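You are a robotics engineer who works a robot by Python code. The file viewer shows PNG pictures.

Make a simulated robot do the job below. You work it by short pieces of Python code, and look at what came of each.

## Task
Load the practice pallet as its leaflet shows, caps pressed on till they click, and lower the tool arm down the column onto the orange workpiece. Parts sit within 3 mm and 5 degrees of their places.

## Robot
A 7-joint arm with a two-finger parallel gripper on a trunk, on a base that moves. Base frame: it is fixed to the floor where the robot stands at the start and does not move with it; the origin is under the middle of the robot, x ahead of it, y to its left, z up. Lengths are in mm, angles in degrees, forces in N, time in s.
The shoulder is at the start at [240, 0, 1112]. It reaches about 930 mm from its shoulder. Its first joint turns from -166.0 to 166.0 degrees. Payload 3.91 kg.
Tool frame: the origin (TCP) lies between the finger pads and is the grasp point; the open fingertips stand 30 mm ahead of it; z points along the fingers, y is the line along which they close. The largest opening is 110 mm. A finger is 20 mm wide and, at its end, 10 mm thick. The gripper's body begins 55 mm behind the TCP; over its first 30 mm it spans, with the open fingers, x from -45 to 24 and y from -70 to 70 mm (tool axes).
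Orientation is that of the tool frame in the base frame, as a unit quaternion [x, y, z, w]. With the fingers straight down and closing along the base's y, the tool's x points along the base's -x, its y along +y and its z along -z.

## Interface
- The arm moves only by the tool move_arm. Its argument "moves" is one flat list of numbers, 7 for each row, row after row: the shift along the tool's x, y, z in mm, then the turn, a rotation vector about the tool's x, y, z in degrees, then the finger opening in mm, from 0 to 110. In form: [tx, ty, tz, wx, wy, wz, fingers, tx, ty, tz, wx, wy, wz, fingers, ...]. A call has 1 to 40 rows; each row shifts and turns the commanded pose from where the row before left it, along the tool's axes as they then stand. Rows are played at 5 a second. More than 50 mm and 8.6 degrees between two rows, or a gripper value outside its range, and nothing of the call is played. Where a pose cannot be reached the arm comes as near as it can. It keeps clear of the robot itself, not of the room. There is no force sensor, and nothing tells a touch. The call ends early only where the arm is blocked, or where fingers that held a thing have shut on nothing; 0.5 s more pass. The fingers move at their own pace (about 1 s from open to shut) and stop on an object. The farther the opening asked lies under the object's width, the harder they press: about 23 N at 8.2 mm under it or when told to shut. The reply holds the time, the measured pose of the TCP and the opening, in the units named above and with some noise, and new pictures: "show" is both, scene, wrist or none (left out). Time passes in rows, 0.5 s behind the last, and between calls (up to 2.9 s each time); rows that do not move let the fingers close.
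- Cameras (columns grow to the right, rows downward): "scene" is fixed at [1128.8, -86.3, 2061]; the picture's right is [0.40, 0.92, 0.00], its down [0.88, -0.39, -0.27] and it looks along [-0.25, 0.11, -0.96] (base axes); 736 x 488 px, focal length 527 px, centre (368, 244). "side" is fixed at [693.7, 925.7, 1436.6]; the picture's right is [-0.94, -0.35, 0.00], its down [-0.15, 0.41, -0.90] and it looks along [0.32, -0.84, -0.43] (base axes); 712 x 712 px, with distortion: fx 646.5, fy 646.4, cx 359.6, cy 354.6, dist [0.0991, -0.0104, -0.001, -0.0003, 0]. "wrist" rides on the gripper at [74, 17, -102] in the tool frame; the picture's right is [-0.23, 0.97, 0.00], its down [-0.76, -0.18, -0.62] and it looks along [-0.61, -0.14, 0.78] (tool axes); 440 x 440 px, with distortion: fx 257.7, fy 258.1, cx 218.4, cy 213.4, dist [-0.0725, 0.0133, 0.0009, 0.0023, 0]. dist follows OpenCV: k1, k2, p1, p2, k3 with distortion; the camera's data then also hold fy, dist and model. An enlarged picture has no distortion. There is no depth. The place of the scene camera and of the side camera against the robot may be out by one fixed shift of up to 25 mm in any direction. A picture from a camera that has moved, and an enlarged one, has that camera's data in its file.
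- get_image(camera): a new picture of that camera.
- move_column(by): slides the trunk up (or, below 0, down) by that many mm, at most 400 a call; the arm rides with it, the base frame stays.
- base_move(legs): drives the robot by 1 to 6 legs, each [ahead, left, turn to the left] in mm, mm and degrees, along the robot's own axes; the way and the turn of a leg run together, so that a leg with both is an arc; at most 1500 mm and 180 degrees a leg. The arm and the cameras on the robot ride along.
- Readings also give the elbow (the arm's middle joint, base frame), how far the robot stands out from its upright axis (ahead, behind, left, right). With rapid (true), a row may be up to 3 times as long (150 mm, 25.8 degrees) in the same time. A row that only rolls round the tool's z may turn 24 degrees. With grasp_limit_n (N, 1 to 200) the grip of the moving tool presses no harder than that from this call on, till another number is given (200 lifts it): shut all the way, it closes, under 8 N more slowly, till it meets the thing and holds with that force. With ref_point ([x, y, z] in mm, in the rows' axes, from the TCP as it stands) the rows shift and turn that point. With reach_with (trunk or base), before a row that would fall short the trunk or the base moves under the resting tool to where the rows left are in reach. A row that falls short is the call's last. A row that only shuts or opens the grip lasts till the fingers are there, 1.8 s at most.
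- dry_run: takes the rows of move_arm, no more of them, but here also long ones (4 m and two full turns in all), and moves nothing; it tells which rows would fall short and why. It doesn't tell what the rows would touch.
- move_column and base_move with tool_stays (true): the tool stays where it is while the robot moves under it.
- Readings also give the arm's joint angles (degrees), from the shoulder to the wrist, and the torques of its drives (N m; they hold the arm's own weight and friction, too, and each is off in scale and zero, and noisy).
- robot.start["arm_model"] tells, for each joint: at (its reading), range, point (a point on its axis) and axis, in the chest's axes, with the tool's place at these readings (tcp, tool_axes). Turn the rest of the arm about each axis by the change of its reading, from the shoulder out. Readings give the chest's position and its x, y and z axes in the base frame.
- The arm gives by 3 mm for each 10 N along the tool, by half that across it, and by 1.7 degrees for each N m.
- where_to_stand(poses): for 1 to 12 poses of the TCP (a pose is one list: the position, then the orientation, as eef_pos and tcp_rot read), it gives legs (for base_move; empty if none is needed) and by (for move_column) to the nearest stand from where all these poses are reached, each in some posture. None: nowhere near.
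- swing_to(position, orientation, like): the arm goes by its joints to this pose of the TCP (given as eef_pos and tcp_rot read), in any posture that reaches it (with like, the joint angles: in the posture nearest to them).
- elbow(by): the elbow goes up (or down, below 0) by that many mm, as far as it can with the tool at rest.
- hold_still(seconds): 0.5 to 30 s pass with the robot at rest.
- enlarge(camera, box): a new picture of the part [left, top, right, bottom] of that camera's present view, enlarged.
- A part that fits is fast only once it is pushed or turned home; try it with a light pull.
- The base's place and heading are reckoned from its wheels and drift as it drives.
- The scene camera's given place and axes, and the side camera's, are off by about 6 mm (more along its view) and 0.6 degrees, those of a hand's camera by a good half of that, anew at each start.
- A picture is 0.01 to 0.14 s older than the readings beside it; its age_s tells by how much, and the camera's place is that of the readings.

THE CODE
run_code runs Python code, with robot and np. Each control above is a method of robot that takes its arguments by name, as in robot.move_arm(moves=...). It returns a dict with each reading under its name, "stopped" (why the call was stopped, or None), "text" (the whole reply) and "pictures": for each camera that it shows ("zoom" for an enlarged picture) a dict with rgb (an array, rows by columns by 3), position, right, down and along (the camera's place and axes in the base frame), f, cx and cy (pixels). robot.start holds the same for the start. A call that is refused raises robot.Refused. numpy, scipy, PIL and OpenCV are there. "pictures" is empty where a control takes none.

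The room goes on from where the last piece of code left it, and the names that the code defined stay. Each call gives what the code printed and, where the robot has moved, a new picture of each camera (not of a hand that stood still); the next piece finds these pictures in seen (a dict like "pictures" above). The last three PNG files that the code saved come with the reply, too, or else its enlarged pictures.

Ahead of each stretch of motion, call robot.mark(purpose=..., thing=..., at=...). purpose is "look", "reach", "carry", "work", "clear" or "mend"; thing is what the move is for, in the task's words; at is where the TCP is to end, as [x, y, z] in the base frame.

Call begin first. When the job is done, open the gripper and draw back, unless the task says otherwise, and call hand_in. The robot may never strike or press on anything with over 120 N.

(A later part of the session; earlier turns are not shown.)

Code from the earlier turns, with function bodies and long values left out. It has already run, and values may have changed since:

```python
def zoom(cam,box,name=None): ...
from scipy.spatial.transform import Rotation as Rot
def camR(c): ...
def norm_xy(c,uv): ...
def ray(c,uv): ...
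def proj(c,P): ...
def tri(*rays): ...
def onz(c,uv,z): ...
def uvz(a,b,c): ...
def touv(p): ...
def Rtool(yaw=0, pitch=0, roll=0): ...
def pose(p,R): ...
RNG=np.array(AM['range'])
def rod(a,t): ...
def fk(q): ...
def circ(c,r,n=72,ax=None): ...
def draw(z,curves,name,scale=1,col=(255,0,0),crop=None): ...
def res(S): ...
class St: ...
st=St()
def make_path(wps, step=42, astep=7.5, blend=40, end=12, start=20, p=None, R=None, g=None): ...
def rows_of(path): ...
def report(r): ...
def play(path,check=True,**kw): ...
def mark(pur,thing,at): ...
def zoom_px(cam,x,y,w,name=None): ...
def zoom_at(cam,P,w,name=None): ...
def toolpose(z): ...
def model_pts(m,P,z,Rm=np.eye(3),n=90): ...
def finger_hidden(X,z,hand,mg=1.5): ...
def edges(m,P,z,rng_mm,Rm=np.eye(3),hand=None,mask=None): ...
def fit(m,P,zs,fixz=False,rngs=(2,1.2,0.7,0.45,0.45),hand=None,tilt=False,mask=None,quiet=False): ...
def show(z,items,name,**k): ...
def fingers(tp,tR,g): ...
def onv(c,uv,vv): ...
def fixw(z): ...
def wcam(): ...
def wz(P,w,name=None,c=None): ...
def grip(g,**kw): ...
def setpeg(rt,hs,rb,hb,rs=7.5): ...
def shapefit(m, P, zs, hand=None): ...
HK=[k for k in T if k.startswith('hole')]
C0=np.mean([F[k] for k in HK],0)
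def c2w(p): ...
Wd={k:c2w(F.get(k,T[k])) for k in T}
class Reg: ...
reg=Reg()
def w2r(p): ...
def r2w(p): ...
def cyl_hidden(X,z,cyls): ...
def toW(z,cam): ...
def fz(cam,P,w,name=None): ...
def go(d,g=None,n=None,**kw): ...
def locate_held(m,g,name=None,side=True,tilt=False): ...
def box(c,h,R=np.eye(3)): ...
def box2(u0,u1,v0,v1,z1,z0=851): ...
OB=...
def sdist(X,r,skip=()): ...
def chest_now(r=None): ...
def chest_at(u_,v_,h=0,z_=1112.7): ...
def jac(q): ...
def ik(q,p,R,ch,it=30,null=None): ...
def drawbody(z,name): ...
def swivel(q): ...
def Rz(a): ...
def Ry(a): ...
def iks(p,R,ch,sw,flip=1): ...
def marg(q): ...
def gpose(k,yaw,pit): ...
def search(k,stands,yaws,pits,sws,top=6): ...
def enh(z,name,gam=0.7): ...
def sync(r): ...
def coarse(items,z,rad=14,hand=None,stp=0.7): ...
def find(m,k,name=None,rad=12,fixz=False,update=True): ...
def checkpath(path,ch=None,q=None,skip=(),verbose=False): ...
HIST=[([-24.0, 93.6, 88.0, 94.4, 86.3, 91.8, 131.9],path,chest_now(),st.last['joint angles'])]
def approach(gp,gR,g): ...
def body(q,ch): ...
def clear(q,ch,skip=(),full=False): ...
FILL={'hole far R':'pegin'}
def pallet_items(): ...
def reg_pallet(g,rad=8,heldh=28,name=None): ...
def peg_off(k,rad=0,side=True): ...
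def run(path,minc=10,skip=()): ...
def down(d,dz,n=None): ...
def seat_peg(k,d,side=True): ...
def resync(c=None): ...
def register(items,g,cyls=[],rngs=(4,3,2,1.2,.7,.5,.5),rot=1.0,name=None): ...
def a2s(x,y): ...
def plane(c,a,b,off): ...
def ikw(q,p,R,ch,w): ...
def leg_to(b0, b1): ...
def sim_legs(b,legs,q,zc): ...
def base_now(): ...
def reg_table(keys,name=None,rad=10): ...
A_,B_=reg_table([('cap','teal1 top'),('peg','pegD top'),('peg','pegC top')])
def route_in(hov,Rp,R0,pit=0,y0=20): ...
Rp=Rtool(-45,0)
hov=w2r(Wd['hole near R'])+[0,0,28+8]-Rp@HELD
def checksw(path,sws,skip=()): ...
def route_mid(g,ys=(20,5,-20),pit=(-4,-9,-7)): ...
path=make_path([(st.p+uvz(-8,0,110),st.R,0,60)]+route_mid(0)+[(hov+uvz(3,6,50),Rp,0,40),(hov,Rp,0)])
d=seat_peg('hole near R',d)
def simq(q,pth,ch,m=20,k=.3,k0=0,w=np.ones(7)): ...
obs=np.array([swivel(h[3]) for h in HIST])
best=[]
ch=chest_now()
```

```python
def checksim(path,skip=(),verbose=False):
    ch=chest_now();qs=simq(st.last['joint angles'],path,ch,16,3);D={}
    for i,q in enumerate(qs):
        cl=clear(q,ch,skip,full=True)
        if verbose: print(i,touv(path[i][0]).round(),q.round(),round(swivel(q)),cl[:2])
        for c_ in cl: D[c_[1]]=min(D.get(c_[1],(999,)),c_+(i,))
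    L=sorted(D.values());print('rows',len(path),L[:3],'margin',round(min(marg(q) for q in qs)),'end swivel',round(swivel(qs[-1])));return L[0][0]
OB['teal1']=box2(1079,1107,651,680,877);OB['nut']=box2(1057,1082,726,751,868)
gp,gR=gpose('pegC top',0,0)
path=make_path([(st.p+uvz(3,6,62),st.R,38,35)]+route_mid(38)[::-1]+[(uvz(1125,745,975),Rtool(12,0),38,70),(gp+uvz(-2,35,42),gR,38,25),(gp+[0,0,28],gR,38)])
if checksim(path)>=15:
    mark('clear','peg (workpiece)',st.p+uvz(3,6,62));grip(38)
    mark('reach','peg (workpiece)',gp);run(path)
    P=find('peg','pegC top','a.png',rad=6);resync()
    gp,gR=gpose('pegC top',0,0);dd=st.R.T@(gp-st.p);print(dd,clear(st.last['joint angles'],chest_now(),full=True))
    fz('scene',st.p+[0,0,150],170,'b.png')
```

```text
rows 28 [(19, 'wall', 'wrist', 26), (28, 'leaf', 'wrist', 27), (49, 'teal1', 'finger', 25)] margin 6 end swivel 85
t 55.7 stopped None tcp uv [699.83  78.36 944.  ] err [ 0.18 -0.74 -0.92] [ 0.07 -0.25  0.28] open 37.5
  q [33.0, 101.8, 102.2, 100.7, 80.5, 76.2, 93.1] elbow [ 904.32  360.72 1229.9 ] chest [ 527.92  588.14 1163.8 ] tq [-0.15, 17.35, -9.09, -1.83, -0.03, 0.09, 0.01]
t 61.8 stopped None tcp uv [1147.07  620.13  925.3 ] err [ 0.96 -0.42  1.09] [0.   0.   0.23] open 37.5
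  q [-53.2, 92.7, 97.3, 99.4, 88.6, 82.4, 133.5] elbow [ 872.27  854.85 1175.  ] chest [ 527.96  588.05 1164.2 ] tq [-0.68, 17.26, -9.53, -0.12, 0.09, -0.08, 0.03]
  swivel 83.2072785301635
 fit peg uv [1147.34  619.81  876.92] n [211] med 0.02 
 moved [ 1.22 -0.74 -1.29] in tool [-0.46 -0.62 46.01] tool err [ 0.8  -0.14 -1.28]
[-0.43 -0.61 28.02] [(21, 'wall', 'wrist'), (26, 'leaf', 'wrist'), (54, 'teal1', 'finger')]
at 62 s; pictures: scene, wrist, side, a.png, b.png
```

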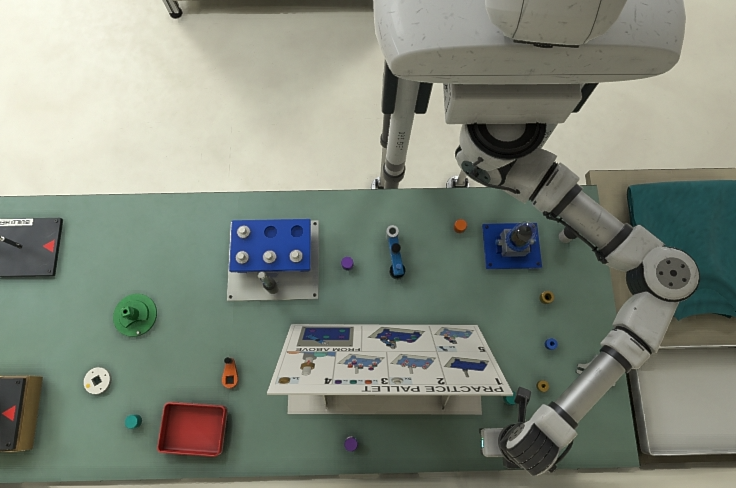

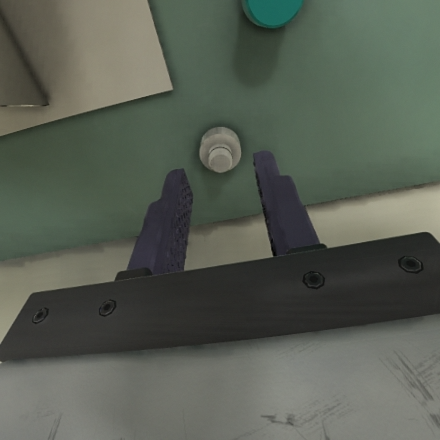

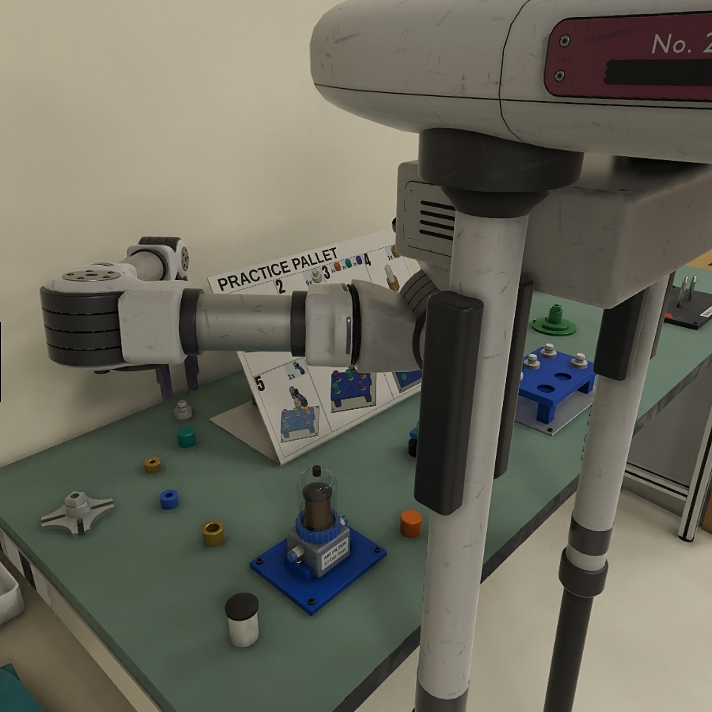

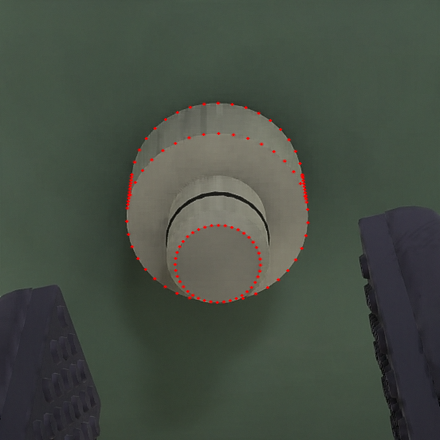

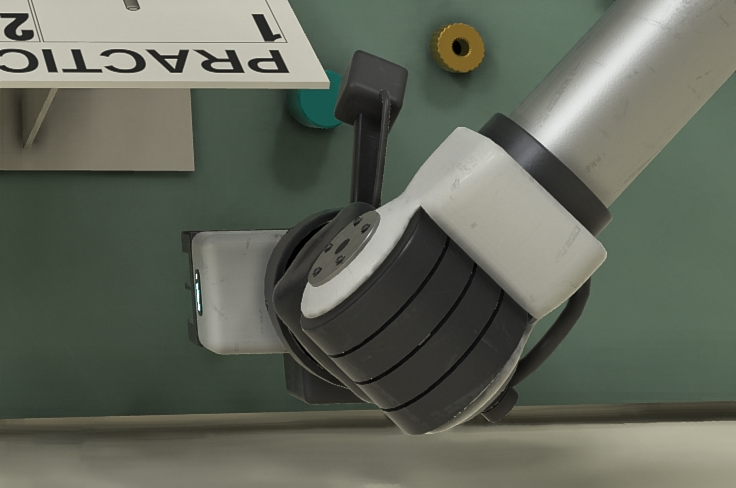

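```python
approach(gp,gR,32);grip(0)
HELD=(w2r(Wd['pegC top'])-st.p)@st.R
P,zs,c=locate_held('peg',15,side=False);HELD=(P-c['tp'])@c['tR'];resync(c)
assert 12<st.last['opening']<16
reg.t=uvz(-19,0.9,-2.2)
Rp=Rtool(-30,0);hov=w2r(Wd['hole near L'])+[0,0,28+8]-Rp@HELD
path=make_path([(st.p+uvz(-2,3,60),st.R,0,35),(uvz(1125,745,985),Rtool(12,0),0,70)]+route_mid(0)+[(hov+uvz(5,6,50),Rp,0,40),(hov,Rp,0)])
checksw(path,[85],skip=('wall',))
if checksim(path)>=15:
    mark('carry','peg (workpiece)',hov-[0,0,15]);run(path)
    d=peg_off('hole near L',7)
```

```text
t 62.9 stopped None tcp uv [1147.55  620.01  896.4 ] err [0.22 0.2  1.48] [0.   0.   0.23] open 31.7
  q [-52.7, 90.7, 99.6, 98.6, 90.7, 80.4, 133.5] elbow [ 876.32  853.18 1162.2 ] chest [ 527.96  588.05 1164.2 ] tq [-0.4, 17.74, -9.29, -0.12, 0.03, -0.03, -0.08]
t 63.4 stopped None tcp uv [1147.55  620.01  896.4 ] err [0.22 0.2  1.48] [0.   0.   0.23] open 13.5
  q [-52.7, 90.7, 99.6, 98.6, 90.7, 80.4, 133.5] elbow [ 876.32  853.18 1162.2 ] chest [ 527.96  588.05 1164.2 ] tq [0.24, 17.14, -8.73, 0.01, -0.03, 0.04, 0.04]
 fit peg uv [1147.12  620.49  878.66] n [115] med 0.02 
 held [ 0.15  0.15 18.64] tool err [-0.05  0.53  2.38]
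 sw 85 (26, 'leaf', 'wrist', 0) j2max 99 j4max 141 j7 68 135
rows 26 [(18, 'wall', 'wrist', 0), (27, 'leaf', 'wrist', 0), (54, 'teal1', 'finger', 0)] margin 6 end swivel 73
t 69.1 stopped None tcp uv [697.2 198.9 957.7] err [-1.28 -0.07 -2.05] [ 0.33 -0.25 -0.02] open 13.5
  q [18.9, 105.1, 98.6, 124.9, 82.1, 74.8, 68.1] elbow [ 945.03  440.39 1250.5 ] chest [ 527.92  588.14 1164.1 ] tq [-0.05, 13.53, -7.9, -1.38, 0.12, -0.08, 0.02]
  swivel 72.67779493618427
 coarse [0. 0. 0.]
 reg t [-18.87   0.82  -2.  ] rot [ 0.   -0.29  0.78] n [5, 69, 77, 39, 0] med 0.03
 fit peg uv [695.5  198.81 936.91] n [106, 104] med 0.11 ('tilt', array([-0.61,  1.02,  0.  ]))
 held [-0.28 -0.12 19.34] tool err [-3.2   0.01 -3.51]
d [  2.55   0.03 -31.53]
at 69 s; pictures: scene, wrist, side, a.png, b.png, c.png
```

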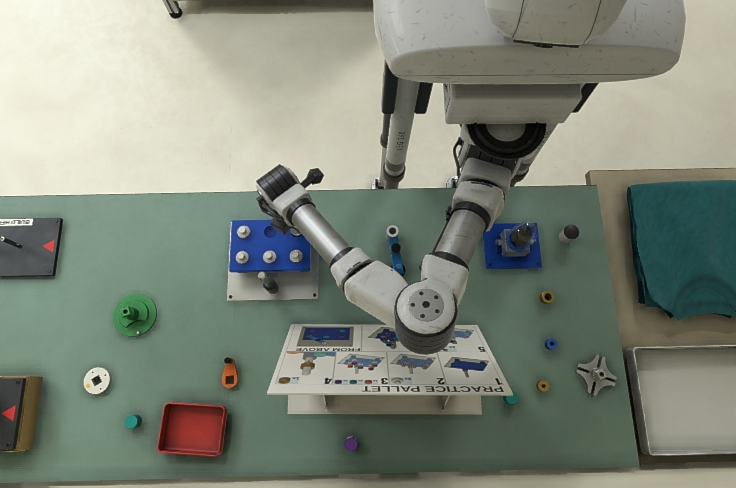

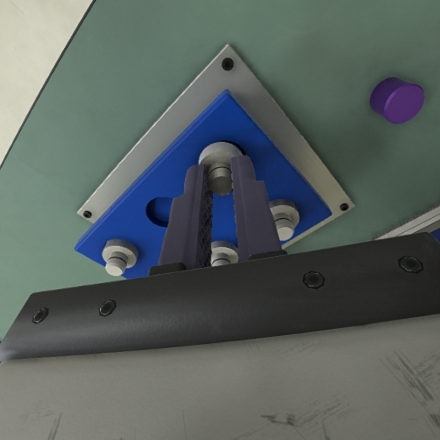

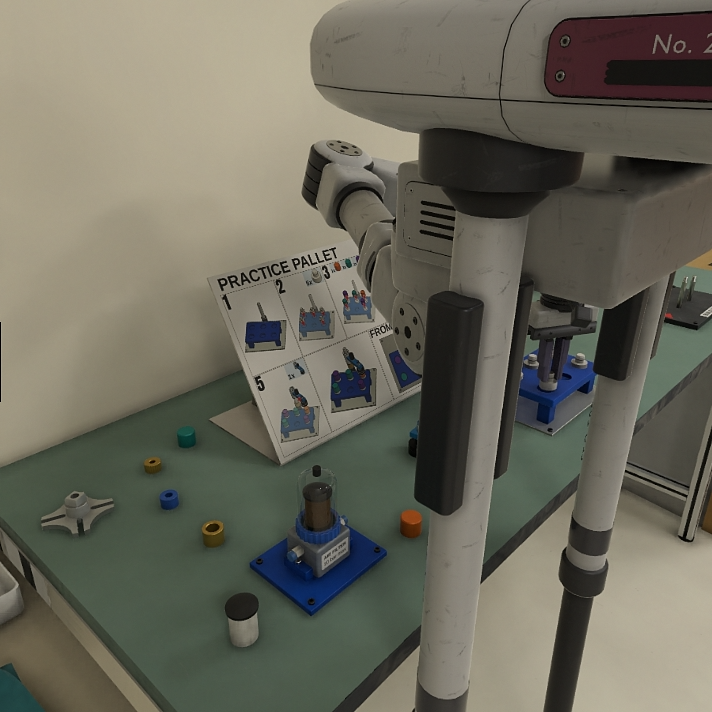

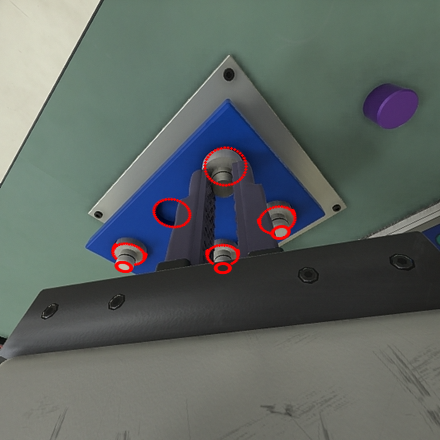

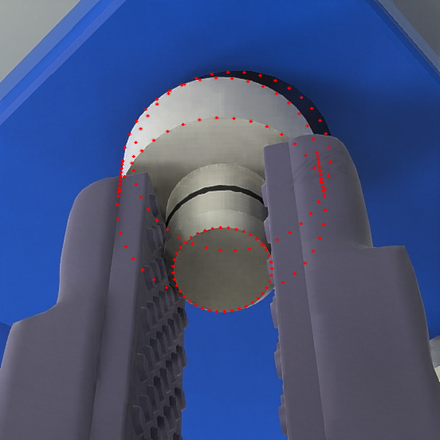

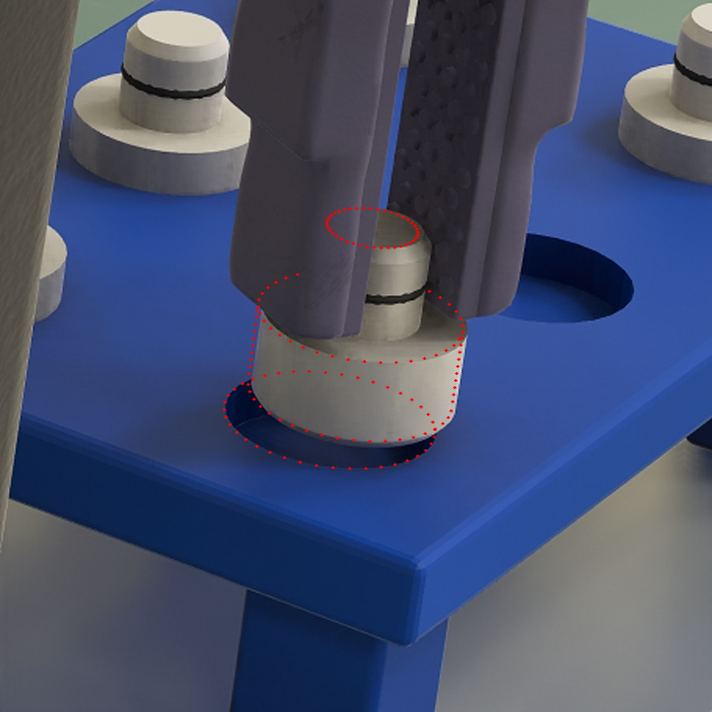

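```python
d=seat_peg('hole near L',d+uvz(0.3,0,0));resync()
```

```text
t 69.6 stopped None tcp uv [699.32 198.49 956.2 ] err [-2.01 -0.52 -2.52] [ 0.21 -0.24 -0.12] open 13.5
  q [18.4, 105.2, 98.5, 124.8, 82.0, 74.8, 68.7] elbow [ 948.92  439.62 1251.6 ] chest [ 528.01  588.18 1164.1 ] tq [-0.21, 13.59, -8.27, -1.96, 0.01, 0.01, -0.01]
 reg t [-18.11   1.04  -1.71] rot [-0.13  0.08  0.56] n [11, 66, 100, 45, 27] med 0.04
 fit peg uv [699.58 198.68 937.44] n [106, 103] med 0.11 ('tilt', array([-0.6,  1.1,  0. ]))
 held [-0.3  -0.13 19.37] tool err [-1.98 -0.17 -1.9 ]
d [ -0.53   0.5  -31.73]
t 70.6 stopped None tcp uv [698.63 197.55 944.9 ] err [-2.17 -1.96 -2.79] [ 0.46 -0.03 -0.12] open 13.9
  q [18.7, 104.3, 99.9, 124.7, 83.3, 74.1, 68.6] elbow [ 949.28  440.32 1247.6 ] chest [ 527.87  588.01 1164.1 ] tq [-1.2, 14.84, -7.38, -2.26, 0.58, 0.1, -0.06]
 reg t [-18.11   0.54  -3.12] rot [-0.27 -0.08  0.3 ] n [45, 46, 0] med 0.00
 fit peg uv [699.31 198.79 926.25] n [112, 69] med 0.07 ('tilt', array([-1.51, -0.98,  0.  ]))
 held [ 0.12  0.04 18.41] tool err [-1.38 -0.95 -3.04]
d [ -0.     0.02 -22.17]
at 71 s; pictures: scene, wrist, side, a.png, b.png, c.png
```

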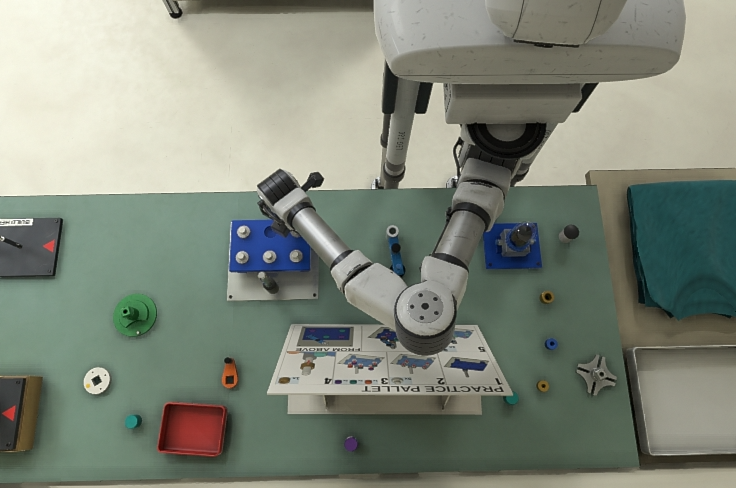

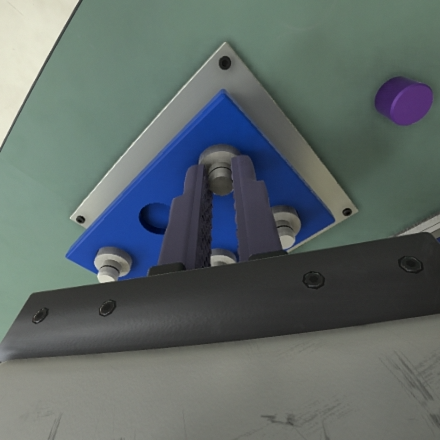

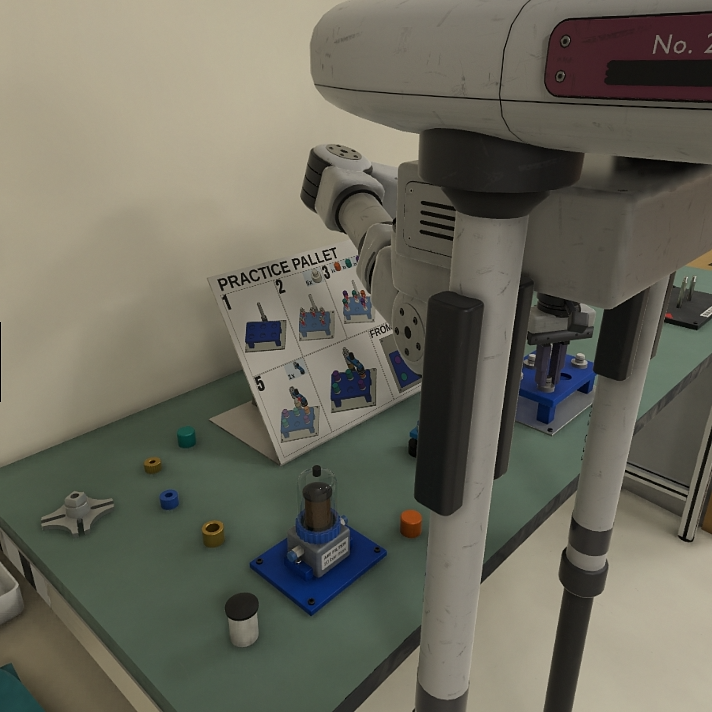

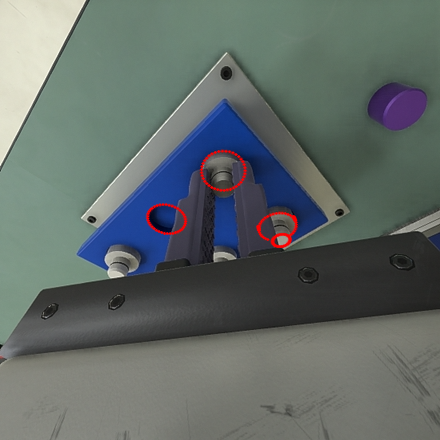

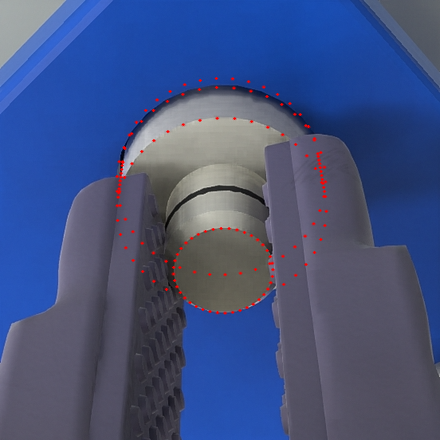

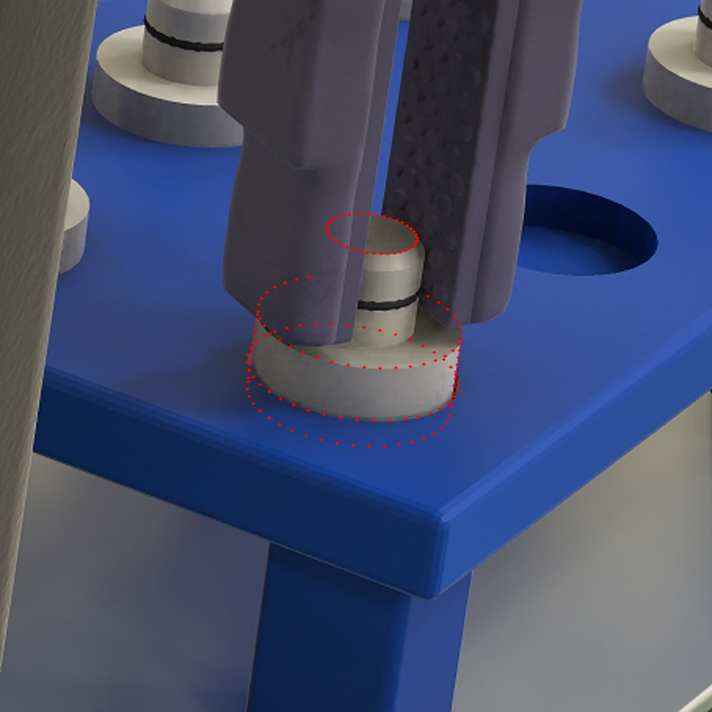

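```python
FILL['hole near L']='pegin';OB.pop('teal1')
def syncR():
    c=wcam();st.R=Rot.from_matrix(np.array([c['tR'],Rot.from_quat(st.last['tcp_rot']).as_matrix()])).mean().as_matrix();st.p=(c['tp']+np.array(st.last['eef_pos'])-[0,0,1.0])/2
def regP(): reg.R=Rot.from_rotvec(uvz(-.15,-.1,.3),degrees=True).as_matrix();reg.t=uvz(-18.5,0.8,-2.2)
regP()
gp,gR=gpose('teal1 top',90,-13)
def plan(): return make_path([(st.p+uvz(3,6,62),st.R,42,35)]+route_mid(46,ys=(60,35,5),pit=(-11,-11,-7))[::-1]+[(gp-gR[:,2]*90+uvz(-10,25,0),gR,48,50),(gp-gR[:,2]*35,gR,48)])
if checksim(plan())>=15:
    mark('clear','peg (workpiece)',st.p+uvz(3,6,62));grip(38);syncR()
    mark('reach','teal cap',gp);run(plan())
    P=find('cap','teal1 top','a.png',rad=6);resync()
    gp,gR=gpose('teal1 top',90,-13);dd=st.R.T@(gp-st.p);print(dd,clear(st.last['joint angles'],chest_now(),full=True))
    PEG={}
    for k in FILL:
        P0=w2r(Wd[k]+[0,0,21]);zs=[fz('scene',P0,50)]+([fz('side',P0-[0,0,8],50)] if k!='hole far L' else [])
        PEG[k]=r2w(fit('pegin',P0,zs,fixz=len(zs)==1,rngs=(1.2,.8,.6,.5),quiet=True));print(k,touv(PEG[k]-Wd[k]))
    fz('side',w2r(C0),110,'b.png')
```

```text
rows 24 [(8, 'leaf', 'hand', 23), (41, 'nut', 'finger', 21), (58, 'gus2', 'hand', 11)] margin 5 end swivel 83
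at 71 s; pictures: none, as the robot has not moved
```

```python
ch=chest_now();out=[]
for y,pt in [(y,pt) for y in(90,100,110,120,130,140) for pt in(-13,-17,-21,-25)]+[(y,pt) for y in(-30,-25,-20,-10) for pt in(15,20,25,30)]:
    gp,gR=gpose('teal1 top',y,pt);qs=[iks(gp-gR[:,2]*s,gR,ch,82) for s in(0,30,50)]
    out.append((min(clear(q,ch,skip=('nut',)) for q in qs),y,pt,qs[0].round()))
for o in out:
    if o[0][0]>20: print(*o)
```

```text
(28, 'leaf', 'hand') 90 -21 [-74.  90. 103. 109.  75.  66.  60.]
(35, 'leaf', 'hand') 90 -25 [-75.  90. 104. 107.  71.  64.  64.]
(27, 'leaf', 'hand') 100 -21 [-76.  90. 103. 111.  79.  63.  49.]
(35, 'leaf', 'hand') 100 -25 [-77.  90. 104. 111.  75.  60.  53.]
(27, 'leaf', 'hand') 110 -21 [-77.  91. 104. 114.  83.  60.  37.]
(35, 'leaf', 'hand') 110 -25 [-79.  90. 104. 114.  80.  57.  40.]
(26, 'leaf', 'hand') 120 -21 [-78.  91. 104. 117.  87.  58.  24.]
(34, 'leaf', 'hand') 120 -25 [-80.  90. 105. 117.  85.  54.  27.]
(23, 'leaf', 'hand') 130 -13 [-74.  91. 103. 118.  94.  65.   6.]
(22, 'leaf', 'hand') 130 -17 [-77.  91. 104. 119.  93.  61.   8.]
(26, 'leaf', 'hand') 130 -21 [-79.  91. 104. 120.  93.  56.  10.]
(33, 'leaf', 'hand') 130 -25 [-81.  90. 105. 120.  92.  52.  12.]
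(21, 'leaf', 'hand') 140 -17 [-77.  91. 104. 121.  98.  61.  -5.]
(24, 'leaf', 'hand') 140 -21 [-80.  91. 105. 122.  99.  56.  -5.]
(28, 'leaf', 'hand') 140 -25 [-82.  91. 106. 123. 100.  52.  -4.]
(22, 'leaf', 'hand') -30 30 [-85.  90. 108. 128. 111.  47. 160.]
at 71 s; pictures: none, as the robot has not moved
```

```python
gp,gR=gpose('teal1 top',105,-22)
def plan(): return make_path([(st.p+uvz(3,6,62),st.R,42,35)]+route_mid(46,ys=(70,40,5),pit=(-18,-13,-7))[::-1]+[(gp-gR[:,2]*85+uvz(-10,40,0),gR,48,50),(gp-gR[:,2]*35,gR,48)])
if checksim(plan())>=15:
    mark('clear','peg (workpiece)',st.p+uvz(3,6,62));grip(38);syncR()
    mark('reach','teal cap',gp);run(plan())
    P=find('cap','teal1 top','a.png',rad=6);resync()
    gp,gR=gpose('teal1 top',105,-22);dd=st.R.T@(gp-st.p);print(dd,clear(st.last['joint angles'],chest_now(),full=True))
    PEG={}
    for k in FILL:
        P0=w2r(Wd[k]+[0,0,21]);zs=[fz('scene',P0,50)]+([fz('side',P0-[0,0,8],50)] if k!='hole far L' else [])
        PEG[k]=r2w(fit('pegin',P0,zs,fixz=len(zs)==1,rngs=(1.2,.8,.6,.5),quiet=True));print(k,touv(PEG[k]-Wd[k]))
    fz('side',w2r(C0),110,'b.png')
```

```text
rows 26 [(29, 'leaf', 'hand', 25), (30, 'nut', 'finger', 23), (54, 'gus2', 'hand', 12)] margin 6 end swivel 85
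t 71.3 stopped None tcp uv [699.56 198.7  944.6 ] err [ 0.15  0.14 -0.06] [-0.23  0.01 -0.12] open 37.6
  q [18.4, 104.2, 100.0, 125.0, 83.9, 73.7, 68.4] elbow [ 950.75  442.01 1244.5 ] chest [ 527.92  588.14 1164.1 ] tq [0.31, 13.82, -8.04, -1.3, -0.01, 0.05, -0.08]
t 77.0 stopped None tcp uv [1062.57  686.78  921.  ] err [-0.96  1.46  3.43] [ 0.25  0.1  -0.  ] open 48.6
  q [-79.4, 91.0, 98.6, 114.0, 77.4, 65.5, 44.3] elbow [ 730.61  933.12 1165.4 ] chest [ 527.92  588.14 1164.  ] tq [-0.57, 13.91, -9.33, 0.1, -0.15, -0.41, -0.02]
  swivel 84.44980067707455
 fit cap uv [1069.92  661.66  872.99] n [199] med 0.02 
 moved [ 0.68 -2.3  -0.87] in tool [ 4.8  -0.63 53.03] tool err [-0.35 -0.37  2.83]
[ 0.59 -0.49 39.24] [(30, 'leaf', 'hand'), (39, 'nut', 'finger'), (96, 'star', 'hand')]
hole far R [ 0.44  0.03 21.12]
hole far M [ 0.2   0.8  21.18]
hole far L [-0.5 -0.4 21. ]
hole near R [ 0.55  0.29 21.03]
hole near L [ 0.39 -0.38 21.23]
at 77 s; pictures: scene, wrist, side, a.png, b.png
```

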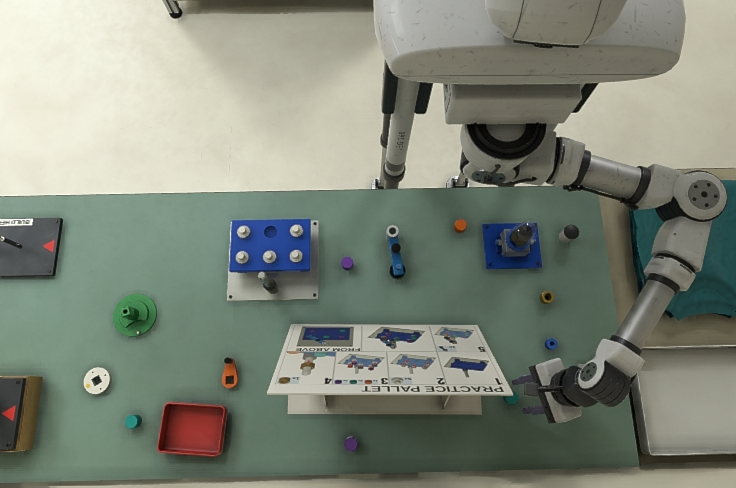

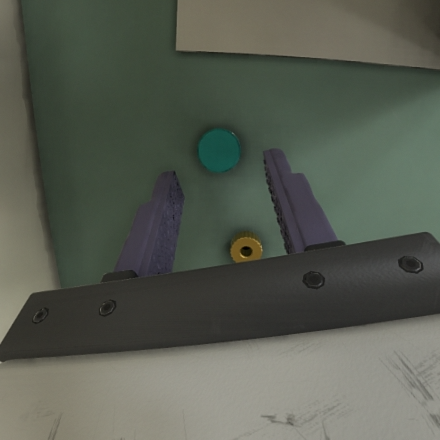

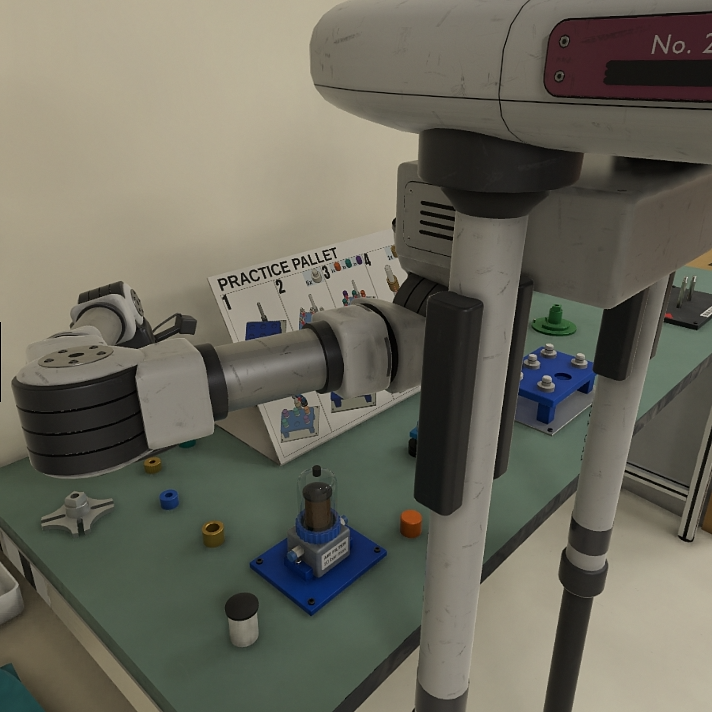

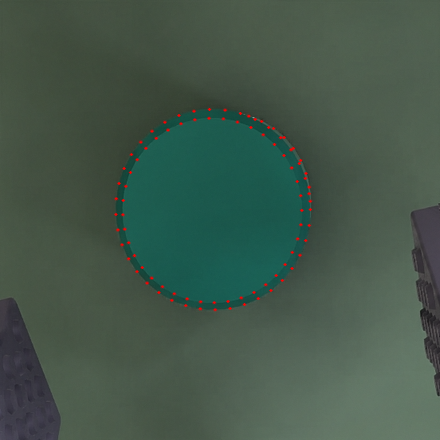

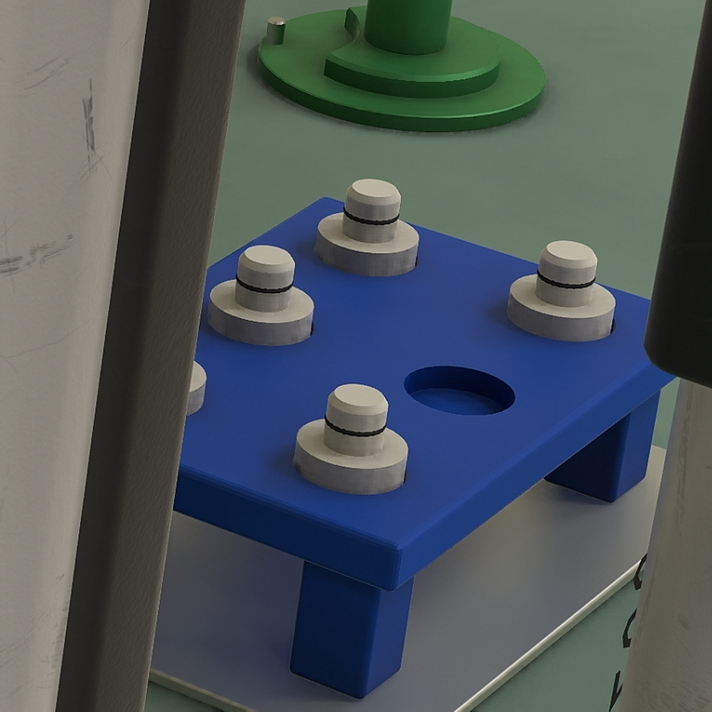

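```python
def pallet_items(): return [('hole',Wd[k]) if k not in FILL else (FILL[k],PEG[k]+[0,0,0 if FILL[k]=='pegin' else 10]) for k in HK]
def cap_off(k,rad=0,side=True,tilt=True):
    global HELD
    reg_pallet(28,rad,heldh=24,name='a.png');P,zs,c=locate_held('cap',28,side=side,tilt=tilt);H=w2r(PEG[k]);d=H-P;print('d',touv(d));HELD=(P-c['tp'])@c['tR']
    for z,nm in zip(zs,['b.png','c.png']): show(z,[('cap',P),('pegin',H)],nm)
    st.p=c['tp'].copy()
    return d
def take_cap(k,gp,gR):
    global HELD
    approach(gp,gR,42);grip(0)
    HELD=(w2r(Wd[k])-st.p)@st.R
    P,zs,c=locate_held('cap',28,side=False);HELD=(P-c['tp'])@c['tR'];syncR()
    assert 24<st.last['opening']<29
take_cap('teal1 top',gp,gR)
regP()
Rp=Rz(-15)@st.R;hov=w2r(PEG['hole near L'])+[0,0,24+9]-Rp@HELD
path=make_path([(st.p+uvz(-15,55,75),st.R,0,45)]+route_mid(0,ys=(85,65,65),pit=(-21,-19,-19))+[(hov+uvz(5,10,45),Rp,0,40),(hov,Rp,0)])
if checksim(path)>=15:
    mark('carry','teal cap',hov-[0,0,20]);run(path)
    d=cap_off('hole near L',7)
```

```text
t 78.2 stopped None tcp uv [1067.11  674.05  884.4 ] err [-0.49  3.7   0.16] [ 0.21 -0.26  0.06] open 41.6
  q [-77.4, 88.4, 102.5, 113.2, 81.7, 62.1, 43.1] elbow [ 744.72  931.74 1145.2 ] chest [ 527.96  588.05 1164.  ] tq [-0.27, 14.57, -8.96, 0.75, -0.16, -0.4, -0.03]
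t 79.3 stopped None tcp uv [1066.93  673.97  884.7 ] err [-0.67  3.62  0.46] [ 0.21 -0.26  0.06] open 26.9
  q [-77.4, 88.4, 102.5, 113.2, 81.7, 62.1, 43.0] elbow [ 744.72  931.74 1145.2 ] chest [ 527.96  588.05 1164.  ] tq [0.28, 14.86, -8.83, 0.16, -0.28, -0.37, 0.02]
 fit cap uv [1071.26  661.53  872.38] n [170] med 0.02 
 held [ 6.    0.03 13.56] tool err [ 0.88  1.46 -1.54]
rows 23 [(27, 'nut', 'finger', 1), (33, 'leaf', 'hand', 0), (51, 'gus2', 'hand', 10)] margin 0 end swivel 73
t 84.4 stopped None tcp uv [701.35 206.37 974.1 ] err [ 2.1  -3.02  4.43] [0.23 0.01 0.28] open 26.9
  q [7.6, 106.6, 96.1, 139.9, 104.1, 62.7, -63.9] elbow [ 966.97  502.7  1263.9 ] chest [ 527.96  588.05 1164.  ] tq [0.11, 11.05, -7.18, -0.93, 0.57, -0.18, -0.06]
  swivel 72.34519578529446
 coarse [ 1.18 -1.02  0.  ]
 reg t [-17.96  -0.08  -1.47] rot [ 0.18 -0.24  0.34] n [112, 180, 155, 90, 1] med 0.01
 fit cap uv [701.72 195.44 964.07] n [165, 101] med 0.07 ('tilt', array([0.18, 0.32, 0.  ]))
 held [ 6.21  0.14 13.02] tool err [ 2.55 -3.34  4.16]
d [ -2.     2.3  -36.73]
at 84 s; pictures: scene, wrist, side, a.png, b.png, c.png
```

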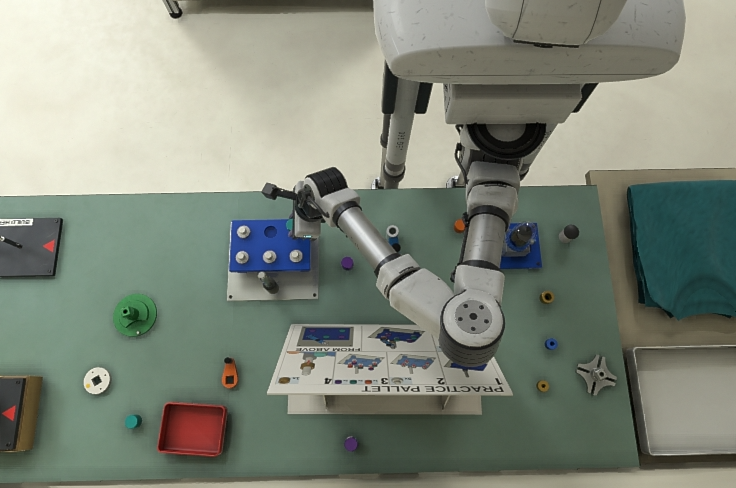

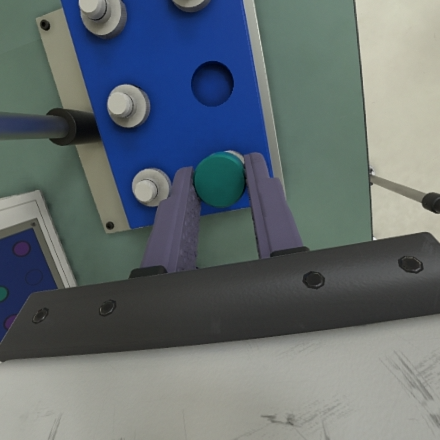

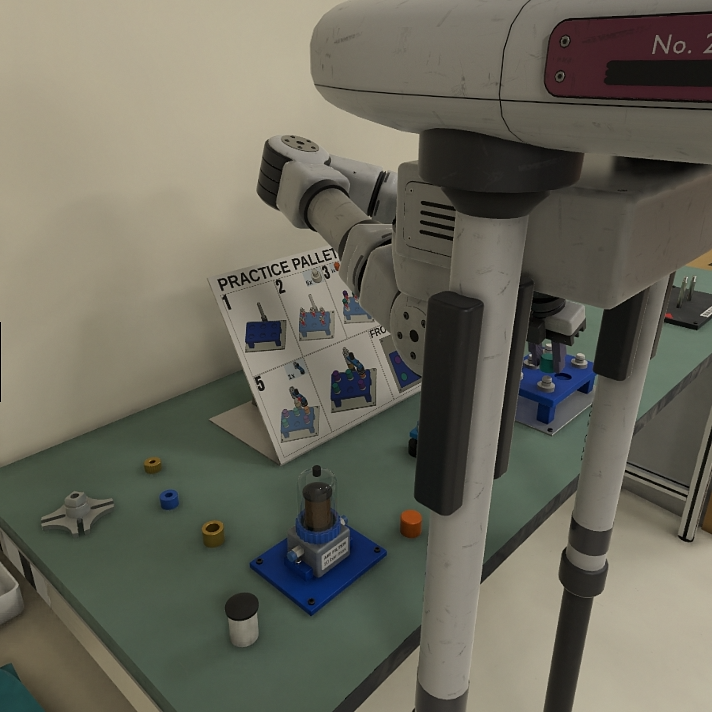

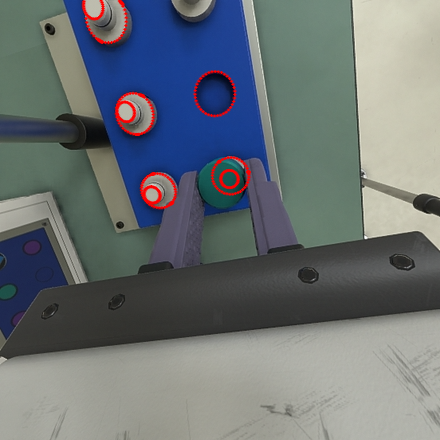

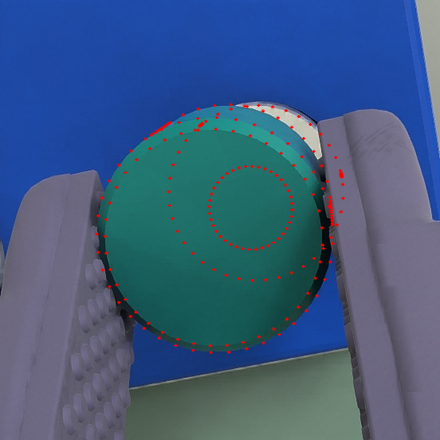

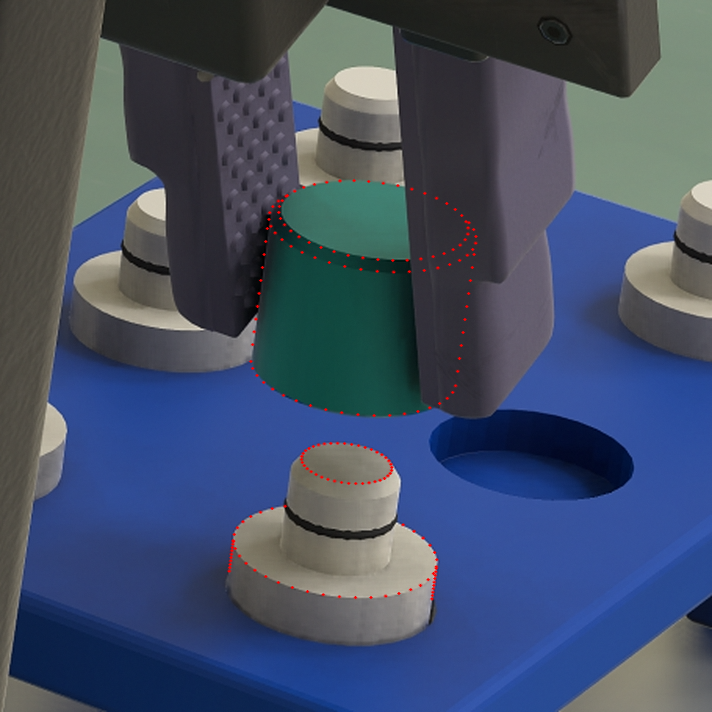

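```python
def force(t0):
    q=st.last['joint angles'];p,R,P,A=fk(q);J=np.cross(A,p+R[:,2]*25-P)/1000
    Fv=np.linalg.lstsq(J,np.array(st.last['joint torques'])-t0,rcond=None)[0];Fv=touv(chest_now()[1]@Fv);print('  force by the hand (u,v,z)',Fv);return Fv
def centre_cap(k,d,**kw):
    if np.hypot(*d[:2])>1.0 or -d[2]-24>7:
        down(d,-d[2]-24-2.0);d=cap_off(k,**kw)
    assert np.hypot(*d[:2])<1.8 and 24<-d[2]<32
    return d
k='hole near L';d=centre_cap(k,d);T0=np.array(st.last['joint torques'])
mark('work','teal cap',st.p+d+[0,0,10])
down(d,-d[2]-10+1.5);pc=st.p.copy();force(T0);d=cap_off(k)
```

```text
t 85.4 stopped None tcp uv [699.16 208.5  962.5 ] err [-0.63  0.15 -0.61] [0.23 0.01 0.28] open 26.9
  q [8.3, 105.6, 98.1, 140.5, 106.9, 62.7, -65.6] elbow [ 966.6   501.25 1257.9 ] chest [ 527.96  588.05 1164.  ] tq [-0.04, 12.09, -7.26, -1.24, 0.47, -0.21, -0.06]
 reg t [-18.96  -0.39  -2.95] rot [ 0.19 -0.23  0.33] n [183, 159, 90, 0] med 0.01
 fit cap uv [697.68 197.93 950.99] n [165, 95] med 0.10 ('tilt', array([0.57, 0.15, 0.  ]))
 held [ 6.56  0.1  12.4 ] tool err [-2.09  0.29 -3.06]
d [  1.06  -0.51 -25.11]
t 86.5 stopped None tcp uv [699.26 209.3  948.1 ] err [0.49 1.18 4.66] [-0.2  -0.02  0.1 ] open 26.9
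  q [8.8, 104.2, 100.7, 140.3, 110.2, 62.2, -66.4] elbow [ 970.83  498.89 1244.9 ] chest [ 527.79  588.19 1164.1 ] tq [-0.45, 10.99, -5.71, -0.5, 0.0, -0.04, -0.01]
  force by the hand (u,v,z) [-0.2   1.42 -3.85]
 reg t [-19.     0.91  -2.3 ] rot [ 0.37 -0.19  0.45] n [181, 165, 90, 0] med 0.01
 fit cap uv [698.55 198.88 936.93] n [170, 88] med 0.07 ('tilt', array([ 0.2 , -0.28,  0.  ]))
 held [ 6.26  0.16 12.95] tool err [-0.13  1.41  3.15]
d [  0.04  -0.29 -10.19]
at 87 s; pictures: scene, wrist, side, a.png, b.png, c.png
```

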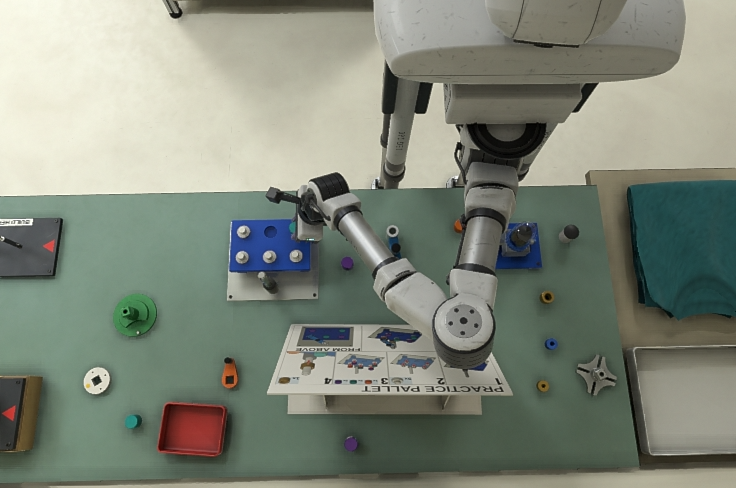

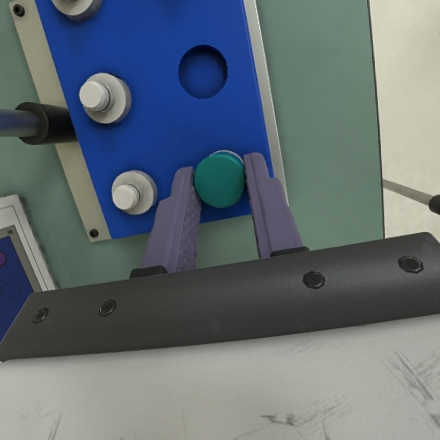

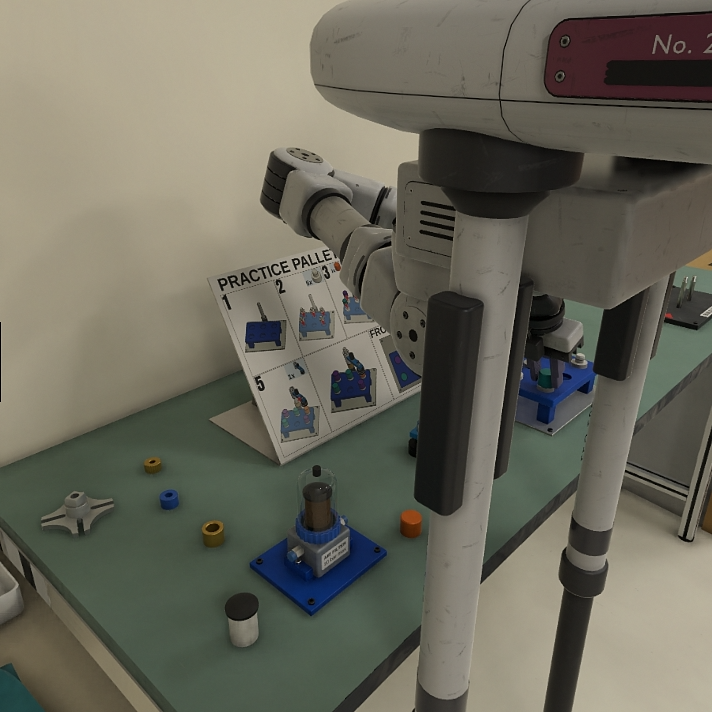

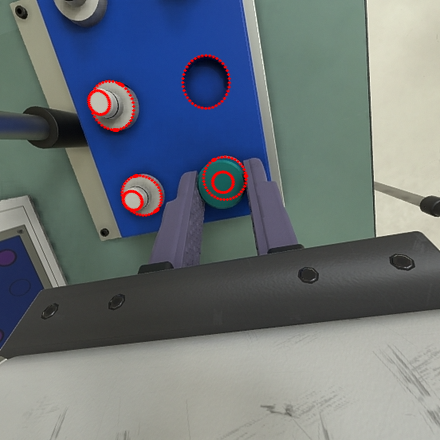

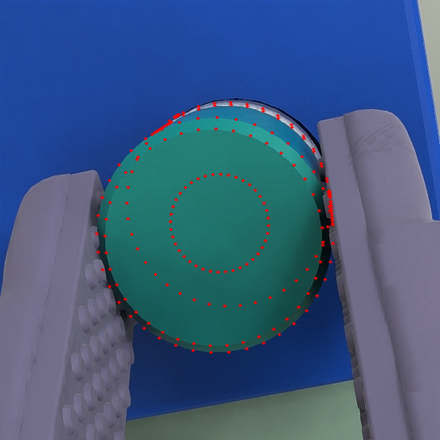

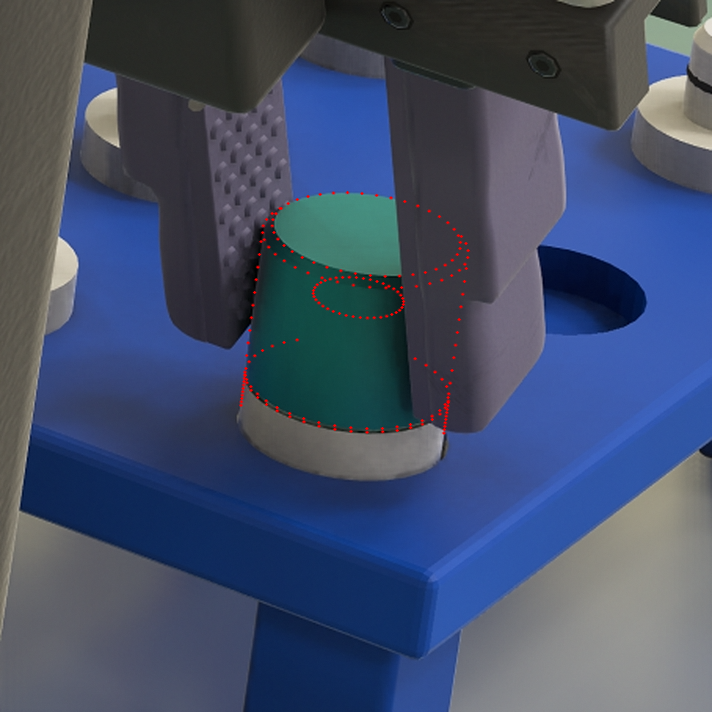

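```python
zb=fz('side',w2r(PEG[k])-[0,0,8],45,'b.png')
go([0,0,-6],n=3);force(T0)
za=fz('side',w2r(PEG[k])-[0,0,8],45,'c.png')
P,zs,c=locate_held('cap',28,side=False)
```

```text
t 87.4 stopped None tcp uv [697.71 208.87 944.7 ] err [-0.93 -0.66  4.11] [-0.49 -0.21  0.29] open 27.6
  q [9.1, 103.9, 101.1, 140.4, 111.3, 62.4, -67.1] elbow [ 970.21  495.17 1250.1 ] chest [ 530.04  589.56 1164.8 ] tq [2.13, 8.07, -1.29, 0.79, -0.86, -0.35, -0.05]
  force by the hand (u,v,z) [ -5.17  -1.43 -19.61]
 fit cap uv [698.04 198.43 935.75] n [169] med 0.02 
 held [ 6.6   0.1  11.97] tool err [-0.62 -0.42  3.7 ]
at 87 s; pictures: scene, wrist, side, b.png, c.png
```

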